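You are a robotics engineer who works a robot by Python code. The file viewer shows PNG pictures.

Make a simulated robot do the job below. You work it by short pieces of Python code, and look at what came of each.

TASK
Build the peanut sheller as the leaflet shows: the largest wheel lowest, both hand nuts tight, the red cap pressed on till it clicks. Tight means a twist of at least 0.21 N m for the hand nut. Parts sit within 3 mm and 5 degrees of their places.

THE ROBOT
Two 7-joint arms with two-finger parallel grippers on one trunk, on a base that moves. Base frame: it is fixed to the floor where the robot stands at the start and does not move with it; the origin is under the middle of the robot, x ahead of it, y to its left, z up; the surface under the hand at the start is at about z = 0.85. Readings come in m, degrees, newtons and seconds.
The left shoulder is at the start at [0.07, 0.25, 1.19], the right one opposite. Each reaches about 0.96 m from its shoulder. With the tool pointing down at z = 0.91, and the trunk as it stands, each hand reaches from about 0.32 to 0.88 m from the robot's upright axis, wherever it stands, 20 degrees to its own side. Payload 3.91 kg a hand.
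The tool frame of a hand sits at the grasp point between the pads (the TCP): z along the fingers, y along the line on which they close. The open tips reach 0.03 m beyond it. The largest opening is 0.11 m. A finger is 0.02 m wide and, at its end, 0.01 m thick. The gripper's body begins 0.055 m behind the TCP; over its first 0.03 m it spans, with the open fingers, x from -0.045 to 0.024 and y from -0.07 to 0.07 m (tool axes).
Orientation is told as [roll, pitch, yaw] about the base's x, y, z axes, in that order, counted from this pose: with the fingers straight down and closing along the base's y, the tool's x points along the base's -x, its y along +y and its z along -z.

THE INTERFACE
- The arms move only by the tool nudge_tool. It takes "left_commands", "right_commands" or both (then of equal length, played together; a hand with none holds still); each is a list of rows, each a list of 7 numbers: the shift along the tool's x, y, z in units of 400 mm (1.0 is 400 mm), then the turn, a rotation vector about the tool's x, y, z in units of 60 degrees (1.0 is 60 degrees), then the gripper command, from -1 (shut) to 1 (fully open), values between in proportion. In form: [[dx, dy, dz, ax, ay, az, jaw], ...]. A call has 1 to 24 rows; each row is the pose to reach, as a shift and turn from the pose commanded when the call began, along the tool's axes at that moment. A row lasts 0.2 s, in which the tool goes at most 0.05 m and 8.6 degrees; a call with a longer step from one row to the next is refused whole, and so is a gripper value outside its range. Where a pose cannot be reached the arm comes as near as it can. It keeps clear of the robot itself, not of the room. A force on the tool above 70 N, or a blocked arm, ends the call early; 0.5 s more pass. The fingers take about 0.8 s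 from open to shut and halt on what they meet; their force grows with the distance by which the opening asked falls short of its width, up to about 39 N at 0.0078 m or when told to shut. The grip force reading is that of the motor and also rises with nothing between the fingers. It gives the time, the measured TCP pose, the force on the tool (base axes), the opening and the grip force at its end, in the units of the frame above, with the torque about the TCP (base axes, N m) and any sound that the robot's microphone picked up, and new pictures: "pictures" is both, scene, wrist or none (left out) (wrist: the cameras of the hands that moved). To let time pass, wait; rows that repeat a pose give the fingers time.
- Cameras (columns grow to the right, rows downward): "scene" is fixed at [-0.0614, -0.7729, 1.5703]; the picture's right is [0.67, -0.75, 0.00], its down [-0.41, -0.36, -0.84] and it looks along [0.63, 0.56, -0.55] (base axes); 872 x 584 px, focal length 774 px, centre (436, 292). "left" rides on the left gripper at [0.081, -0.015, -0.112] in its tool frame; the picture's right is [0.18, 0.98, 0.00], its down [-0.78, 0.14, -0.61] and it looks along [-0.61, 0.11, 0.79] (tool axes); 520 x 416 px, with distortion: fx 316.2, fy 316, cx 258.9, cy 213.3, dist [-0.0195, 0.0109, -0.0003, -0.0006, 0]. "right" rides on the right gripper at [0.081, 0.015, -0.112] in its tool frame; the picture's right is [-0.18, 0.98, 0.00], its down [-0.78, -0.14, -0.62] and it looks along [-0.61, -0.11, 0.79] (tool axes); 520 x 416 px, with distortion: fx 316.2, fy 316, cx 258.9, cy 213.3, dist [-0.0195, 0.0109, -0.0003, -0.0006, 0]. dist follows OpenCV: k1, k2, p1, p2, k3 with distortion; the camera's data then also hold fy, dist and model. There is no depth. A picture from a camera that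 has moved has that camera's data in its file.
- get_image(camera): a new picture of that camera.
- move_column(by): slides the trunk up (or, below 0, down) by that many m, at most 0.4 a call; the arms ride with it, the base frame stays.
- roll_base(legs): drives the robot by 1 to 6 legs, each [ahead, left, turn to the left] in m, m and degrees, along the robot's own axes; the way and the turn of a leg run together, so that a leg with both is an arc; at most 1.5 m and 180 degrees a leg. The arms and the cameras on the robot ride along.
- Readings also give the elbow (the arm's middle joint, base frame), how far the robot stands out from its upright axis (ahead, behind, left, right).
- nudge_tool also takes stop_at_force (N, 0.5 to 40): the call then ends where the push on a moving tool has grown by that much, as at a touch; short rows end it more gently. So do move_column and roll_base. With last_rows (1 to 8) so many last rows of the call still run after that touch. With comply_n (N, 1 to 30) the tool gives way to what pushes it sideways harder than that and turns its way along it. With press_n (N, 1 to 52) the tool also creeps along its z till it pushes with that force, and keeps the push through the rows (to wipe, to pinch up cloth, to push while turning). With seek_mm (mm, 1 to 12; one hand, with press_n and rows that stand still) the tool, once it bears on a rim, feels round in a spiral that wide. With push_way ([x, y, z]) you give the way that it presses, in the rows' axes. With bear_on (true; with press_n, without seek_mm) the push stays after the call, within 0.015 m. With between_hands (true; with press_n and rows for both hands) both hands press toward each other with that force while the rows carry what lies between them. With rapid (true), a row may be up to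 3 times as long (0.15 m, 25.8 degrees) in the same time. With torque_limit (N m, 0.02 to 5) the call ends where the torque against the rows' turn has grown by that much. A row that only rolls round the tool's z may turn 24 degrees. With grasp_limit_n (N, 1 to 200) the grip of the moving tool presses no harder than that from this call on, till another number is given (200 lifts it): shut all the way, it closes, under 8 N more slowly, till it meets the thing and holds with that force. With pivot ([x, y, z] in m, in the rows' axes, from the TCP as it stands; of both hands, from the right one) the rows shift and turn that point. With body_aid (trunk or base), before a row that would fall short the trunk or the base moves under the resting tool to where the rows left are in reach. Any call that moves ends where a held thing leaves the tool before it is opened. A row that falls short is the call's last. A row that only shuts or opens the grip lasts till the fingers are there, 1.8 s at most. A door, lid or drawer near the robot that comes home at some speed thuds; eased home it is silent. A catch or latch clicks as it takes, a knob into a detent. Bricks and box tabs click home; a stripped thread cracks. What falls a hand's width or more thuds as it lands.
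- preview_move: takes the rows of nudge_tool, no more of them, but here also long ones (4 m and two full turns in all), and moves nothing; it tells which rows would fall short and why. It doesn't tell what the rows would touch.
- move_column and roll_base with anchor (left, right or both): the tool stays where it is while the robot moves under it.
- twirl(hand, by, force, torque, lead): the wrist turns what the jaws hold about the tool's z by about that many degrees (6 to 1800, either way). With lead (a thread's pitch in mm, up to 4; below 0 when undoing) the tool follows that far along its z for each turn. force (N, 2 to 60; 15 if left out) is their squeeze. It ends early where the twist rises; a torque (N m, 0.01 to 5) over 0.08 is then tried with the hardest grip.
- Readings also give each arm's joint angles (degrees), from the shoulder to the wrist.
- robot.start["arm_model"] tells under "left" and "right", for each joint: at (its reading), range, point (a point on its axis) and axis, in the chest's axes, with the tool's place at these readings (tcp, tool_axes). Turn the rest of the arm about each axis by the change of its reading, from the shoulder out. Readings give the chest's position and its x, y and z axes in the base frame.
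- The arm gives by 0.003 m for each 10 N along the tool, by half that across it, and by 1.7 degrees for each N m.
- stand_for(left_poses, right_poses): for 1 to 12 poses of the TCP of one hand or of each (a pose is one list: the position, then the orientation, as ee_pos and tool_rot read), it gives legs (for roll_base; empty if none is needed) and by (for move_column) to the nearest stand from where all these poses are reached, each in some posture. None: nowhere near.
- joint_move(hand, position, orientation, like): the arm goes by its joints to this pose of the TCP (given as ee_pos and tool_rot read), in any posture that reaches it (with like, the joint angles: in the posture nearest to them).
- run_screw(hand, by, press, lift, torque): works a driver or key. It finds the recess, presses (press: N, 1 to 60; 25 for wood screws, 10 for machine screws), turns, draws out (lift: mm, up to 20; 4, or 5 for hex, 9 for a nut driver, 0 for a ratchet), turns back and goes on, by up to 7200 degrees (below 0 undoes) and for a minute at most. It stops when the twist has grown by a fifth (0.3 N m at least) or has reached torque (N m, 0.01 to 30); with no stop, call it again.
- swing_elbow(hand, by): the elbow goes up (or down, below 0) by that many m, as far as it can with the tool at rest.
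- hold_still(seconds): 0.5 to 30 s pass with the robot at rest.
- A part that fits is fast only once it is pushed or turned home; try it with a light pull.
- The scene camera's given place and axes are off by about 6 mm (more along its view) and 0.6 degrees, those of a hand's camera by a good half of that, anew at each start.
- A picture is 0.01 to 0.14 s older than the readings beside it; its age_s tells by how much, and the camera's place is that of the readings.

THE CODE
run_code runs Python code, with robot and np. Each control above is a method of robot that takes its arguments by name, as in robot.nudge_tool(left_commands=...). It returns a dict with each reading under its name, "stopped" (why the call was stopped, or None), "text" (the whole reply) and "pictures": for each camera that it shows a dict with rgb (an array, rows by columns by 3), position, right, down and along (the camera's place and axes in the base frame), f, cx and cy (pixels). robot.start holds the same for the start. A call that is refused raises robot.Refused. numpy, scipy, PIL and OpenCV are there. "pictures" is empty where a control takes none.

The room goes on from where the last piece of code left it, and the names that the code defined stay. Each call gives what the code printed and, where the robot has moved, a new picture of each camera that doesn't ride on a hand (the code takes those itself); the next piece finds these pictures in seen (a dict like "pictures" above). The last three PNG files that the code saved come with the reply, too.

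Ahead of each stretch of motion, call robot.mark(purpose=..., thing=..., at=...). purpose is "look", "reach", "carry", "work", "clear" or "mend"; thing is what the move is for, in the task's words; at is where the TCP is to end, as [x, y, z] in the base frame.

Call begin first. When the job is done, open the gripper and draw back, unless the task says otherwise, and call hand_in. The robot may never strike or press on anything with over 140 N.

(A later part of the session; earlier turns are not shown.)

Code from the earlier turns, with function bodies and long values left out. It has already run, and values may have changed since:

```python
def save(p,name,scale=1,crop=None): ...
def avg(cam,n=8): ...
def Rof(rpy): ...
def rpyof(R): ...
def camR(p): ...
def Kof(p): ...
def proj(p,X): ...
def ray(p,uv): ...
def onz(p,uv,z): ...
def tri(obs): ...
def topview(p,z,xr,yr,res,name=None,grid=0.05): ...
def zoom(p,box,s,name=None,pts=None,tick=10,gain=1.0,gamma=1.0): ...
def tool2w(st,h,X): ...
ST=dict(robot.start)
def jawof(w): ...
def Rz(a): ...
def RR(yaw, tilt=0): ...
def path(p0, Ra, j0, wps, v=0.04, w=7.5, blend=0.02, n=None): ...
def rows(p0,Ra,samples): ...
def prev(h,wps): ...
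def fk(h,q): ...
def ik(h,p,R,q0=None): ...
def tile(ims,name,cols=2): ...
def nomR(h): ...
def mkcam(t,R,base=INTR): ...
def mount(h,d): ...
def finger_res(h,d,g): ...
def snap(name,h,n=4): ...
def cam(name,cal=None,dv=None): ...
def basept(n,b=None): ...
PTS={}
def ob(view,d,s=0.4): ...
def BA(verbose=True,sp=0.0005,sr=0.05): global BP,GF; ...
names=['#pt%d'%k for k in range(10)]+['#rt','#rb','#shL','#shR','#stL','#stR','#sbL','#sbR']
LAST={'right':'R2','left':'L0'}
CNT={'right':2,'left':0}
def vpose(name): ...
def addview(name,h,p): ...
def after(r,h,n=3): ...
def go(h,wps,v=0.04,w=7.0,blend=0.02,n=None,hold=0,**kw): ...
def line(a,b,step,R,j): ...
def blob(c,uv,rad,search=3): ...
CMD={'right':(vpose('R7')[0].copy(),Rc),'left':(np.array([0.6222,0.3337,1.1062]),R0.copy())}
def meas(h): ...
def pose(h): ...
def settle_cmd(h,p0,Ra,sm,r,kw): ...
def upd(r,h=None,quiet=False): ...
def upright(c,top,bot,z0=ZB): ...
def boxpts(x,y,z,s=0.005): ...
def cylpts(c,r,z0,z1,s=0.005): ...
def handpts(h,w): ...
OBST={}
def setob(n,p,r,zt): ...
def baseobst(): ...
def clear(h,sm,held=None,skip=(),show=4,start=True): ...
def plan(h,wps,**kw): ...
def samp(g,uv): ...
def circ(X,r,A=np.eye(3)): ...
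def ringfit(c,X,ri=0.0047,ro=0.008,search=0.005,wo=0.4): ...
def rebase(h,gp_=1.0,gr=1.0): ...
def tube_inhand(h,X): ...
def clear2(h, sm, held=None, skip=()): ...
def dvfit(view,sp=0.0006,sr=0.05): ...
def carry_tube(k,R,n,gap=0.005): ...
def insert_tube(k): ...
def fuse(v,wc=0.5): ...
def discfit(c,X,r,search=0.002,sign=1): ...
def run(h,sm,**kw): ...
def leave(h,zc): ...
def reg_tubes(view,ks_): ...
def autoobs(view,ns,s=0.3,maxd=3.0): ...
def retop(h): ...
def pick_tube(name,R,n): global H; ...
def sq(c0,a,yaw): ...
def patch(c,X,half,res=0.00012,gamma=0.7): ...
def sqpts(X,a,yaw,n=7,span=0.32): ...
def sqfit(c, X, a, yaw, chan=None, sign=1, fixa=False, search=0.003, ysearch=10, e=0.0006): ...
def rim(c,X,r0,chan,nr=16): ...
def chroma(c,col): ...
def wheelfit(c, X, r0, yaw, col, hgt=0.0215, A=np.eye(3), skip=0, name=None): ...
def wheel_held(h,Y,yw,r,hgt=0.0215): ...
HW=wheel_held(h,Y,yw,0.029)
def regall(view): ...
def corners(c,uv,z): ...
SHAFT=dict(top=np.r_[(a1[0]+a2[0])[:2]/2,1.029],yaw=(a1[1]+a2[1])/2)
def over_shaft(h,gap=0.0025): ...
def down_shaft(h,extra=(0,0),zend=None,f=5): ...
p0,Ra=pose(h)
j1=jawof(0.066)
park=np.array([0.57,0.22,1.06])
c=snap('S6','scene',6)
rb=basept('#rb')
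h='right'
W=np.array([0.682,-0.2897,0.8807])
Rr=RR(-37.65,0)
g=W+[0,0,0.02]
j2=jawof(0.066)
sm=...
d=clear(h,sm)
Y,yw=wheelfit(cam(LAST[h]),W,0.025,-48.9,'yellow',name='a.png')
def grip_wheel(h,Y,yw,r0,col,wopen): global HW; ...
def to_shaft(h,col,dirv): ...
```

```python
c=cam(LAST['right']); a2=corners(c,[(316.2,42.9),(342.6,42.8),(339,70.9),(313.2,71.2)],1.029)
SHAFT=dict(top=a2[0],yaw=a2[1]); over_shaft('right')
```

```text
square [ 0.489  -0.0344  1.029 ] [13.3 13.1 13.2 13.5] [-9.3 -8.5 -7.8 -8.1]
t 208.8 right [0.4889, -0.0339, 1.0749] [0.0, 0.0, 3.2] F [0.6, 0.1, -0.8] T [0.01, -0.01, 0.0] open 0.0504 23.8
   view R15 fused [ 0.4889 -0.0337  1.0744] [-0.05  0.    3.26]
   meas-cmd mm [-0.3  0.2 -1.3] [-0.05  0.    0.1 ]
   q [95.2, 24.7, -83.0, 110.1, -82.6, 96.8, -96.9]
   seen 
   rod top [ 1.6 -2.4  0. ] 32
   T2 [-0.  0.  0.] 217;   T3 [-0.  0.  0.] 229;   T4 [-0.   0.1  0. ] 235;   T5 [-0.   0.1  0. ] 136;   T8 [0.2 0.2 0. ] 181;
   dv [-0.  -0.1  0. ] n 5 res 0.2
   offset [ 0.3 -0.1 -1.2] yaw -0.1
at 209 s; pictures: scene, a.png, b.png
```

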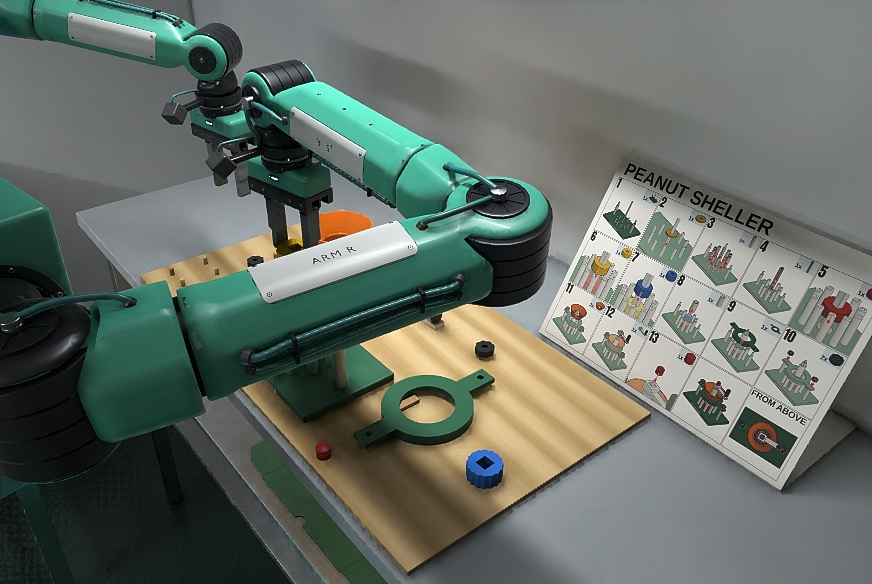

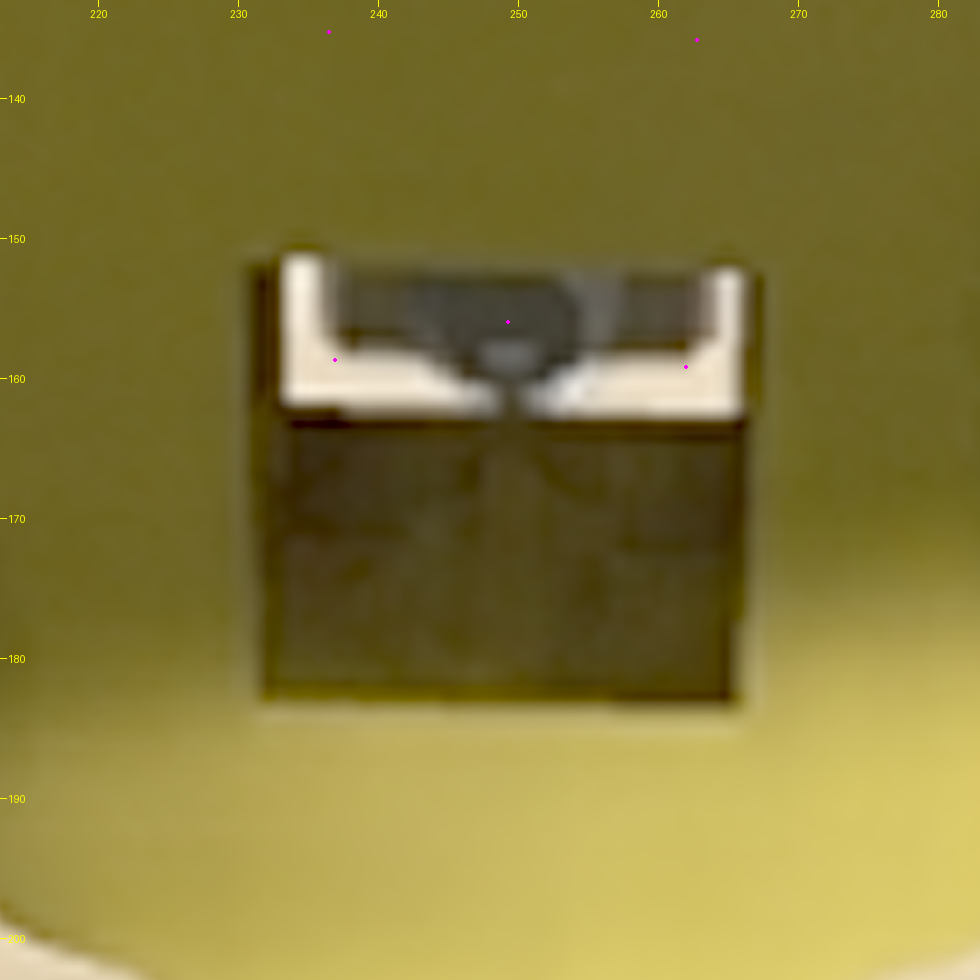

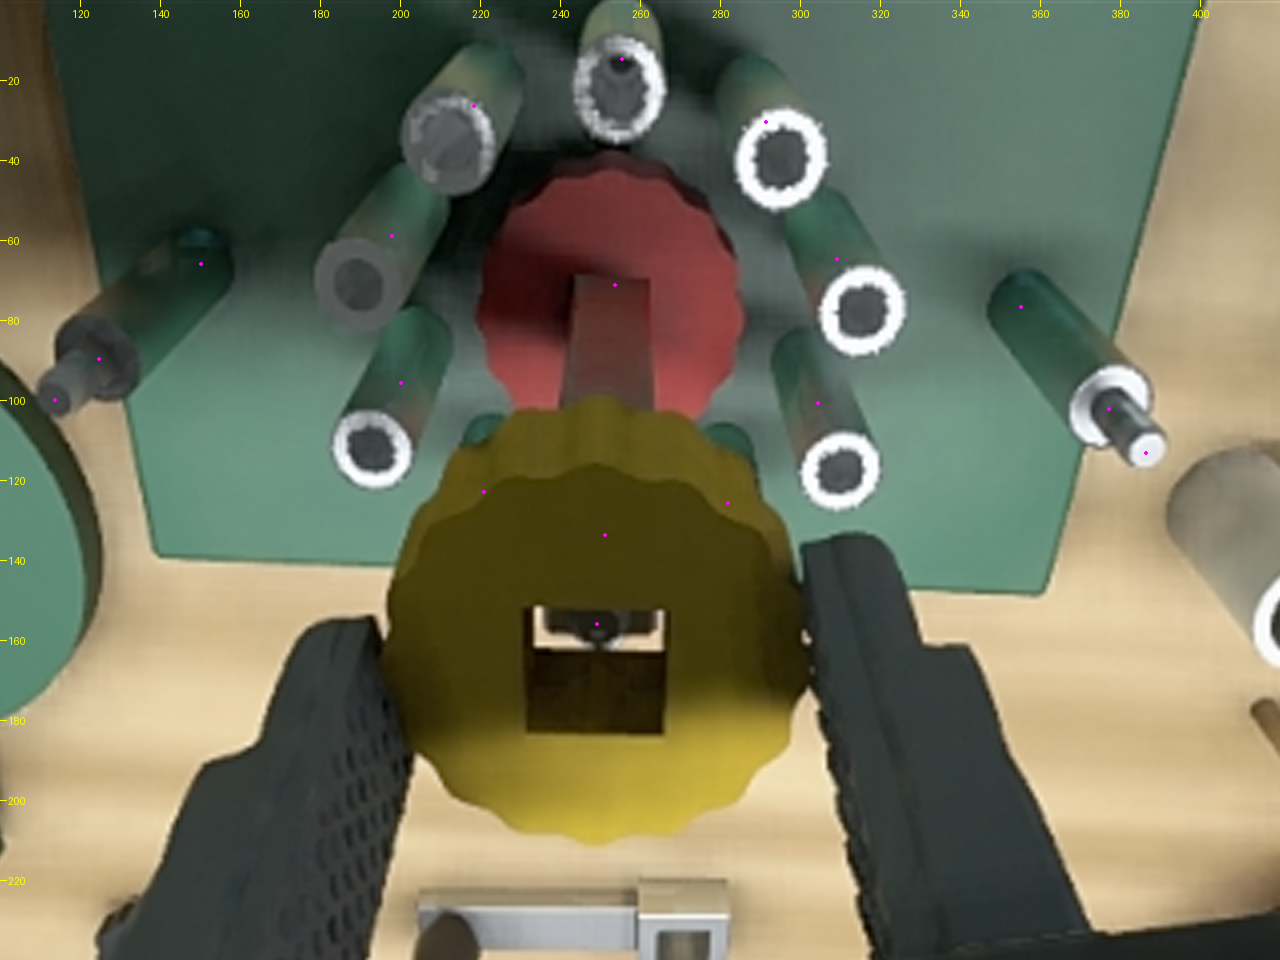

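```python
down_shaft('right',(-0.0005,0.0002))
```

```text
clear: [('rod', 'body', np.float64(4.5), 0.94), ('tube5', 'held', np.float64(12.8), 0.94), ('tube6', 'held', np.float64(12.8), 0.94), ('tube4', 'held', np.float64(12.9), 0.94)]
t 210.6 right [0.4903, -0.034, 1.0695] [0.0, 0.0, 3.2] F [-0.8, 0.1, 0.3] T [0.04, 0.0, 0.02] open 0.0504 22.8
    ["stopped in row 7 (right hand): the force on the tool changed by as much as was asked; the commanded pose now lies on the row's line, as far along as the tool got"]
   view R16 fused [ 0.4894 -0.0345  1.0708] [-0.02  0.01  3.19]
   meas-cmd mm [ 0.5 -0.6  0. ] [-0.02  0.01  0.03]
   q [94.9, 24.8, -83.2, 110.3, -83.0, 96.6, -96.9]
   bottom at [ 0.4893 -0.0349  1.0266]
at 211 s; pictures: scene, a.png, b.png
```

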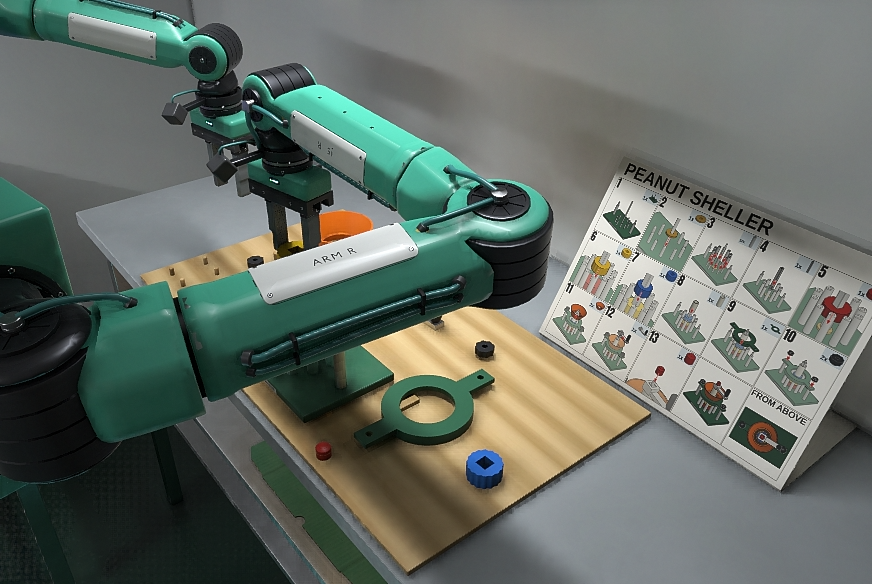

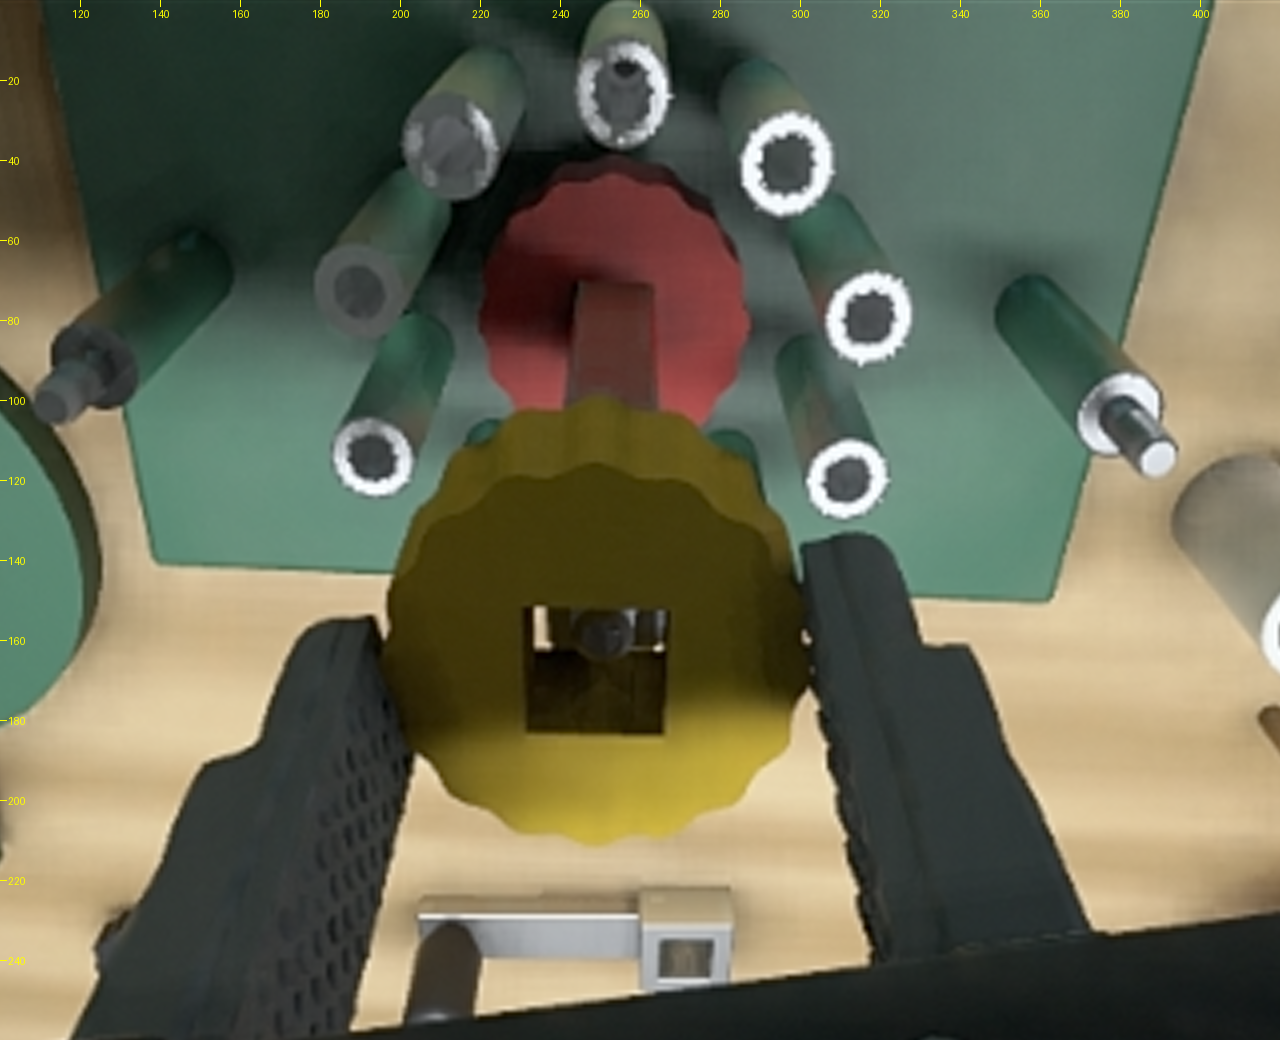

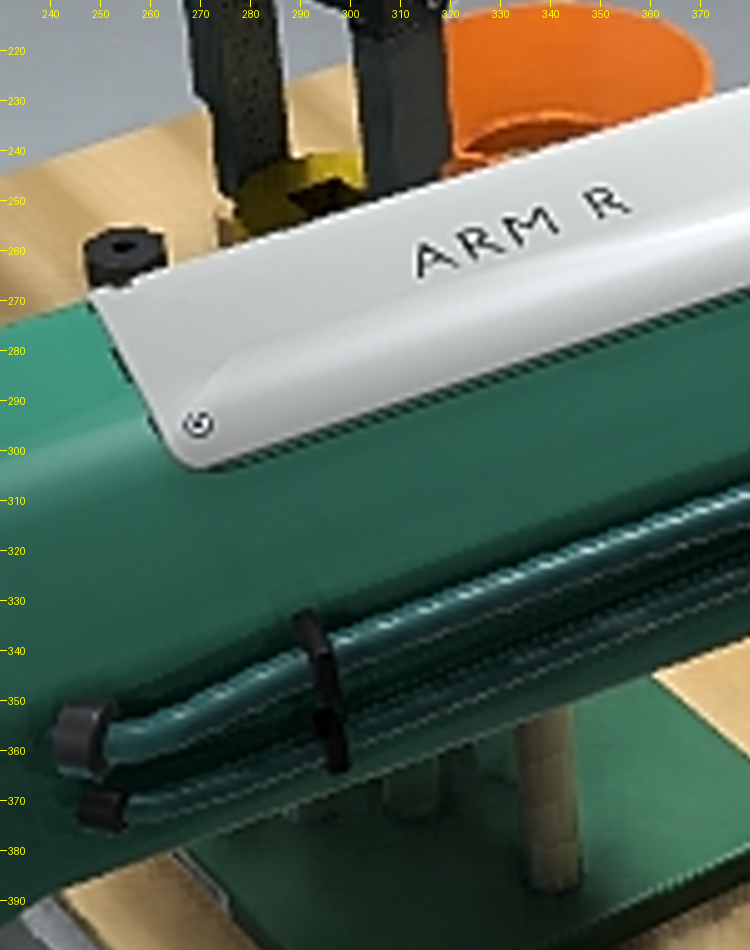

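```python
h='right'; autoobs(LAST[h],[]); dvfit(LAST[h]); c=cam(LAST[h]); pm,Rm=meas(h); b=pm+Rm@HW['bot']; print((SHAFT['top']-b)*1e3,(pm-CMD[h][0])*1e3)
u=proj(c,pm+Rm@HW['top'])[0]
zoom(c,(u[0]-35,u[1]-35,u[0]+35,u[1]+35),14,'a.png',pts=proj(c,np.r_[sq(SHAFT['top'],0.0138,SHAFT['yaw']),[basept('#rt')]]),gamma=0.5)
Y2,yw2=wheelfit(c,pm+Rm@HW['top'],HW['r']-0.001,0,'yellow',A=Rm@HW['A'],skip=0.55); print('   moved in hand',((Rm.T@(Y2-pm)-HW['top'])*1e3).round(1))
```

```text
seen 
   rod top [1.5 2.2 0. ] 15
   T2 [0.9 0.2 0. ] 213;   T3 [0.9 0.1 0. ] 219;   T4 [0.9 0.1 0. ] 224;   T5 [0.9 0.2 0. ] 129;   T8 [0.9 0.1 0. ] 169;
   dv [-0.8 -0.1 -0.1] n 5 res 0.1
[0.5342 0.6307 2.5744] [-0.2455 -0.7391 -0.128 ]
   wheel [ 0.4884 -0.0349  1.0479] yaw -0.2 r 25.42 score 93
   moved in hand [-0.   0.1  0. ]
at 211 s; pictures: a.png
```

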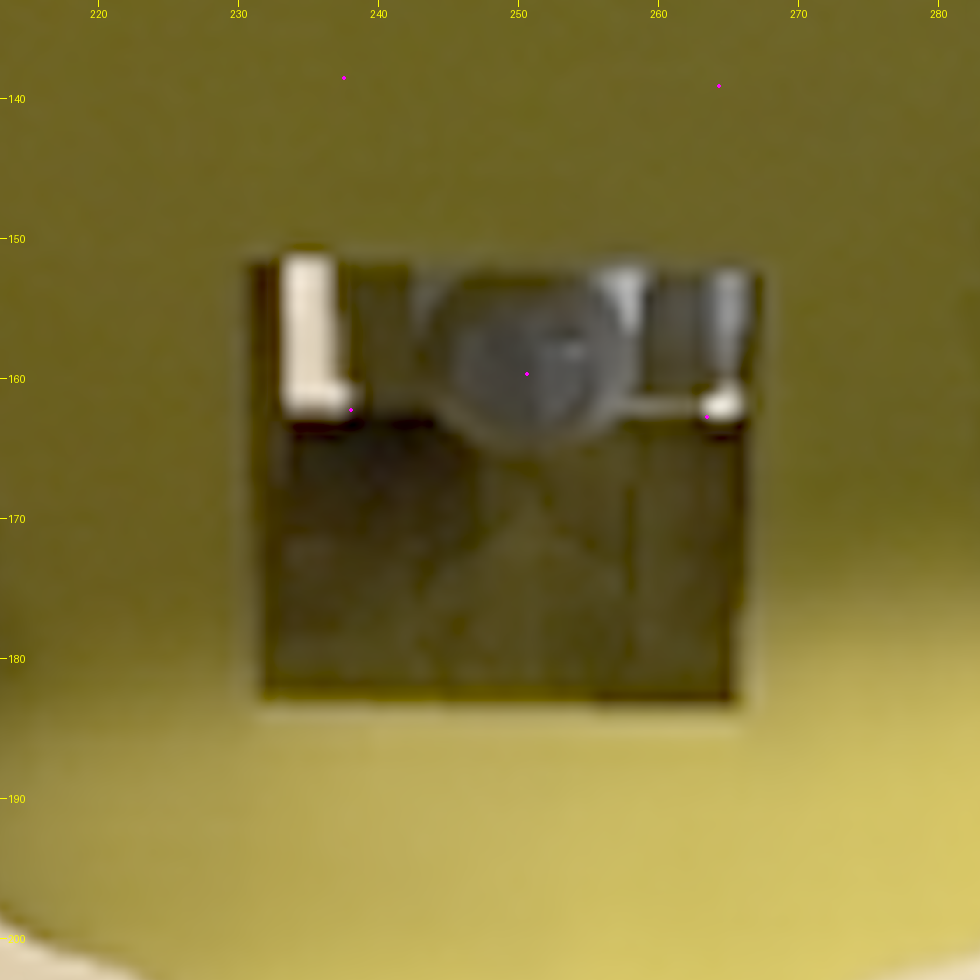

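```python
h='right'; p0,Ra=pose(h); a=p0+[0.0004,0.0009,0]; zend=basept('#rt')[2]+0.0045-0.055
sm=[(a,Ra,-1),(a,Ra,-1)]+line(a,a-[0,0,0.006],0.001,Ra,-1); sm+=line(sm[-1][0],np.r_[a[:2],zend+0.006],0.01,Ra,-1); sm+=line(sm[-1][0],np.r_[a[:2],zend],0.003,Ra,-1)
r=run(h,sm,stop_at_force=7); pm,Rm=meas(h); print('   bottom at',pm+Rm@HW['bot'])
zoom(cam(LAST[h]),(100,0,420,260),4,'a.png',tick=20,gamma=0.8)
```

```text
t 214.4 right [0.4894, -0.0312, 1.0314] [-0.1, 0.0, 3.2] F [0.1, -1.4, -1.6] T [-0.01, -0.04, 0.01] open 0.0504 22.7
    ["stopped in row 13 (right hand): the force on the tool changed by as much as was asked; the commanded pose now lies on the row's line, as far along as the tool got"]
   view R17 fused [ 0.4888 -0.0322  1.0318] [-0.1  -0.05  3.16]
   meas-cmd mm [-0.5  0.7  0. ] [-0.1  -0.06  0.  ]
   q [91.6, 24.7, -85.6, 111.1, -87.0, 94.3, -96.5]
   bottom at [ 0.4887 -0.0327  0.9876]
at 214 s; pictures: scene, a.png
```

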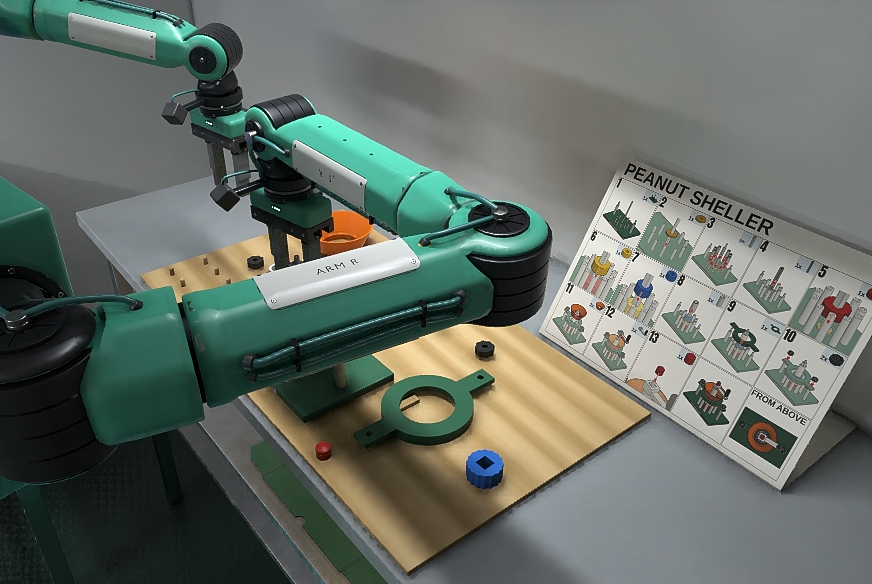

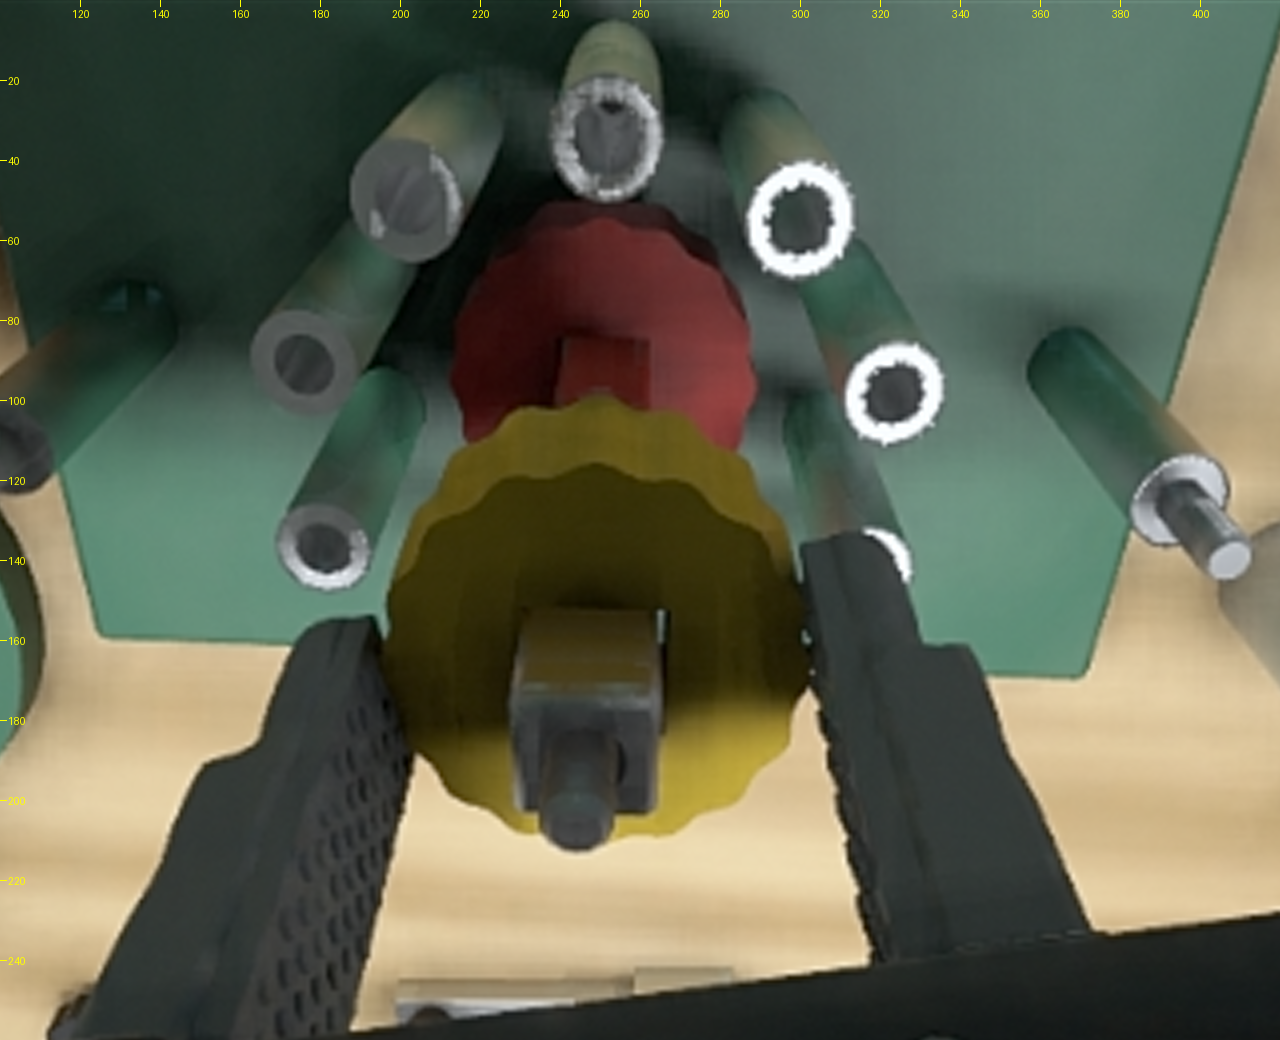

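```python
h='right'; p0,Ra=pose(h); a=p0+[0.0,-0.0011,0]
sm=[(a-[0,0,0.002],Ra,-1)]+line(a-[0,0,0.002],np.r_[a[:2],zend+0.006],0.006,Ra,-1); sm+=line(sm[-1][0],np.r_[a[:2],zend],0.003,Ra,-1)
r=run(h,sm,stop_at_force=8); pm,Rm=meas(h); print('   bottom at',pm+Rm@HW['bot'])
zoom(cam(LAST[h]),(100,0,420,260),4,'a.png',tick=20,gamma=0.8)
```

```text
t 216.9 right [0.4893, -0.0333, 0.9902] [0.0, 0.0, 3.2] F [-0.8, -0.6, -0.9] T [0.01, 0.02, 0.0] open 0.0504 22.5
   view R18 fused [ 0.4892 -0.0333  0.99  ] [ 0.07 -0.01  3.17]
   meas-cmd mm [-0.1  0.8  1.7] [ 0.07 -0.    0.  ]
   q [88.1, 25.2, -88.2, 111.5, -91.4, 91.5, -96.8]
   bottom at [ 0.489  -0.0336  0.9458]
at 217 s; pictures: scene, a.png
```

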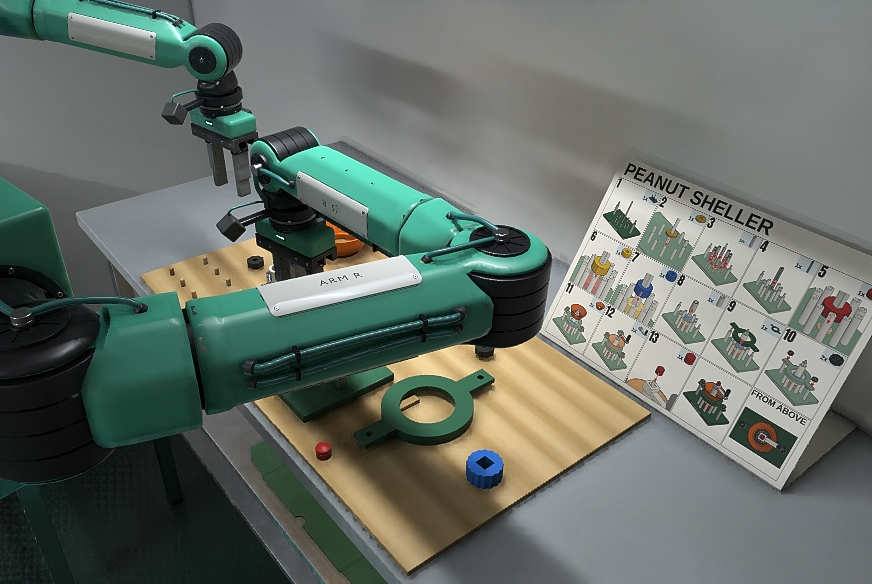

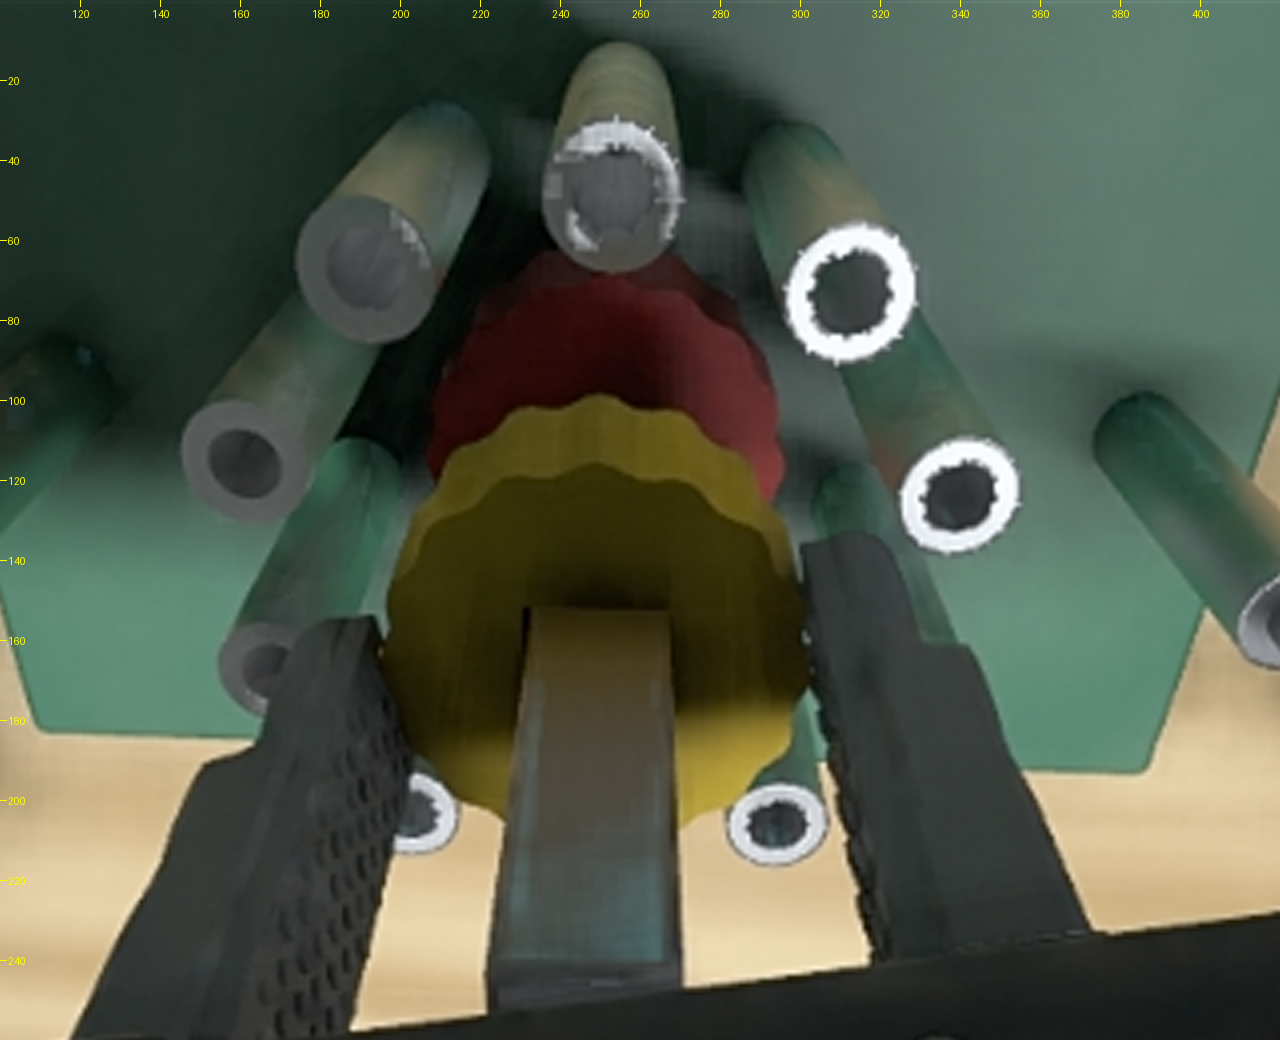

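```python
h='right'; rebase(h,0.4,0.4); p0,Ra=pose(h); W=np.array([0.4864,-0.3731,0.8807]); Rr=RR(-6.6+11.25,0); g=W+[0,0,0.02]; j1=jawof(0.06)
robot.mark(purpose='reach',thing='blue wheel',at=list(map(float,g)))
sm=[(p0,Ra,j1),(p0,Ra,j1)]+path(p0,Ra,j1,[(np.r_[p0[:2],1.105],Ra),([0.488,-0.16,1.085],Rr),(g+[0,0.01,0.085],Rr),(g+[0,0,0.036],Rr)],v=0.043,blend=0.03)+line(g+[0,0,0.036],g+[0,0,0.022],0.005,Rr,j1)
d=clear(h,sm); print(len(sm)); assert d>0.003
r=run(h,sm)
Y,yw=wheelfit(cam(LAST[h]),W,0.0222,-6.6,'blue',name='a.png')
c=snap('S7','scene',6)
zoom(c,(240,230,360,400),6,'b.png',pts=proj(c,np.r_[circ(rb+[0,0,0.005+0.043],0.0255)[::2],sq(SHAFT['top'],0.0138,SHAFT['yaw']),[basept(n) for n in('#rt','#stL','#stR')]]))
```

```text
clear: [('rod', 'body', np.float64(5.2), 0.0), ('blue', 'finger', np.float64(13.6), 0.98), ('shaft', 'body', np.float64(14.0), 0.0), ('tube8', 'finger', np.float64(14.8), 0.0)]
19
t 221.8 right [0.484, -0.3743, 0.921] [0.2, 0.0, 4.3] F [0.8, -0.7, -0.3] T [-0.01, 0.01, 0.03] open 0.0594 0.0
   view R19 fused [ 0.4845 -0.3739  0.9219] [0.17 0.03 4.36]
   meas-cmd mm [-1.9 -0.8 -0.8] [ 0.17  0.04 -0.29]
   q [77.2, 71.8, -86.7, 117.4, -97.6, 83.8, -138.4]
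   wheel [ 0.4862 -0.3735  0.8807] yaw -6.9 r 22.31 score 62
at 222 s; pictures: scene, a.png, b.png
```

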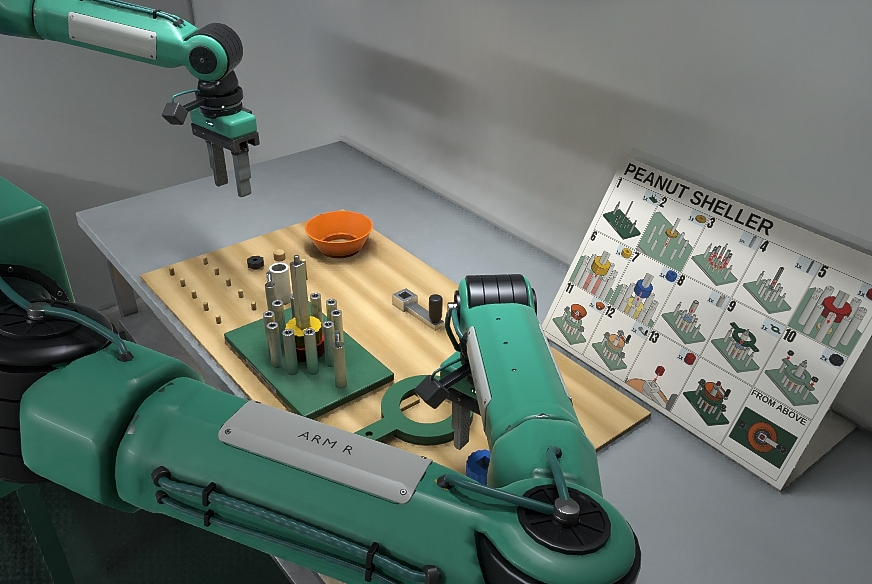

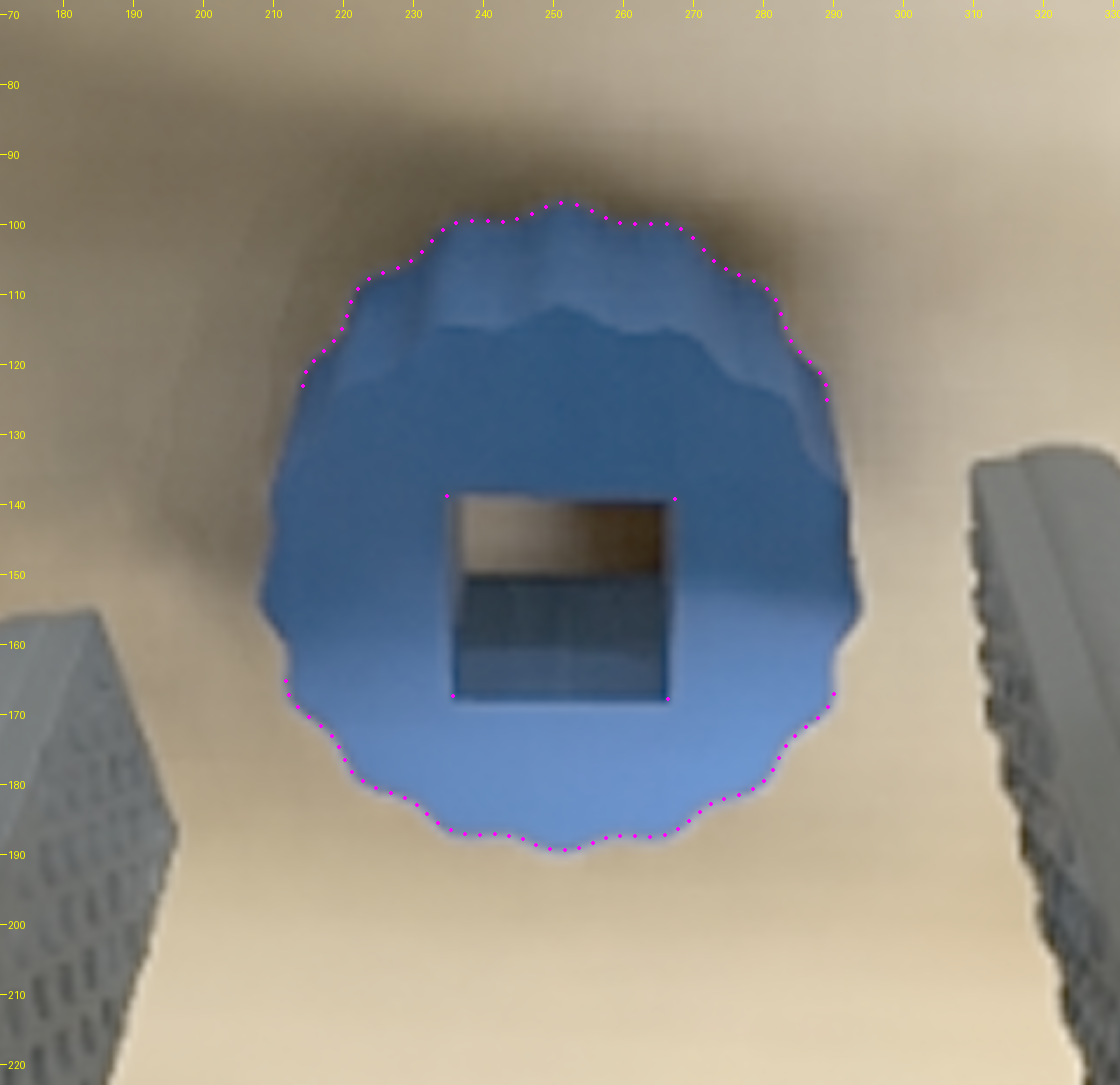

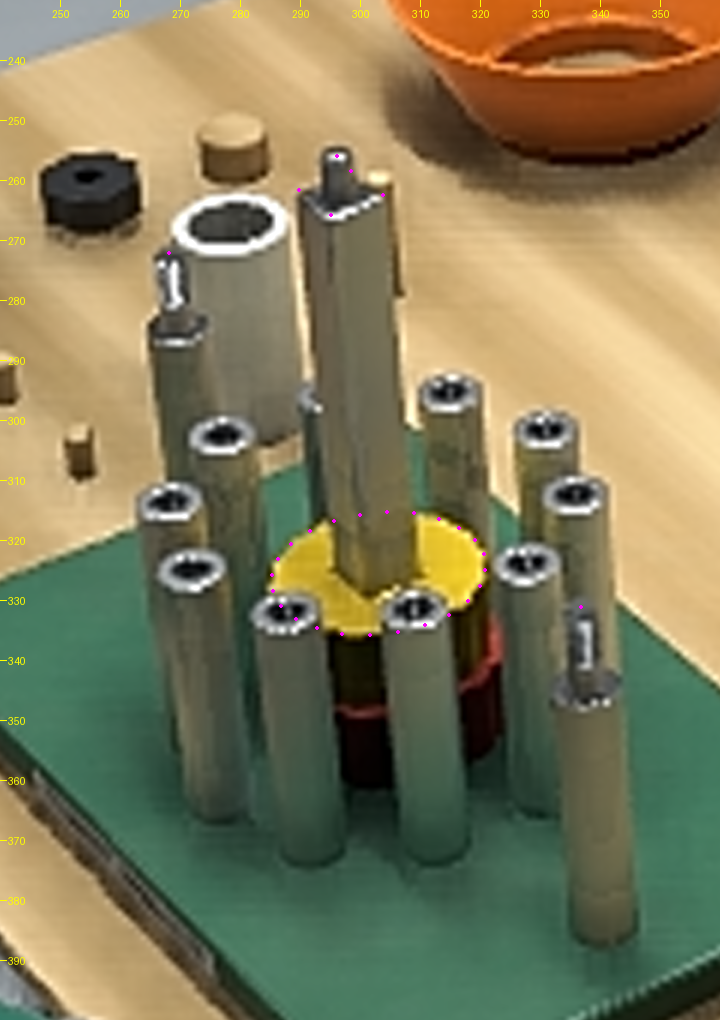

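```python
grip_wheel('right',Y,yw,0.0223,'blue',0.056)
to_shaft('right','blue',[0.3,-0.95,0])
```

```text
t 224.1 right [0.4874, -0.3725, 0.8995] [0.1, 0.2, 4.5] F [-1.0, -0.7, 0.8] T [-0.03, 0.01, -0.04] open 0.0447 23.4
   view R20 fused [ 0.4869 -0.3731  0.9001] [0.03 0.18 4.52]
   meas-cmd mm [ 0.7  0.4 -0.6] [0.01 0.19 0.13]
   q [75.2, 70.9, -87.6, 116.2, -99.4, 81.8, -138.6]
   wheel [ 0.4866 -0.3732  0.8807] yaw -7.1 r 22.22 score 68
   in hand [ 0.3 -0.  19.4] yaw rel -11.6
   clear: [('rod', 'finger', np.float64(28.8), 0.98), ('shaft', 'held', np.float64(29.3), 0.98), ('rod', 'held', np.float64(30.9), 0.98), ('shaft', 'finger', np.float64(77.9), 0.78)]
t 228.1 right [0.5068, -0.0858, 1.0909] [-0.1, 0.2, 3.5] F [0.0, 0.0, -0.6] T [0.01, 0.03, -0.02] open 0.0447 22.6
   view R21 fused [ 0.5069 -0.0858  1.092 ] [-0.12  0.17  3.53]
   meas-cmd mm [1.1 1.  0. ] [-0.13  0.16  0.37]
   q [95.8, 31.3, -81.0, 110.3, -81.1, 99.6, -103.4]
   seen 
   rod top [ 0.4 -0.1  0. ] 118
   T0 [ 0.5 -0.2  0. ] 209;   T1 [ 0.4 -0.1  0. ] 162;   T2 [ 1.  -0.1  0. ] 218;   T3 [ 0.9 -0.   0. ] 231;   T4 [ 0.9 -0.1  0. ] 159;   T7 [0.8 0.1 0. ] 199;   T8 [0.8 0.1 0. ] 189;   T9 [ 0.8 -0.   0. ] 232;
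   dv [-0.7  0.   0.2] n 9 res 0.5
   wheel [ 0.5059 -0.0857  1.0727] yaw -0.1 r 21.94 score 57
   moved in hand [-0.1  0.1 -0. ]
at 228 s; pictures: scene, c.png, a.png, b.png
```

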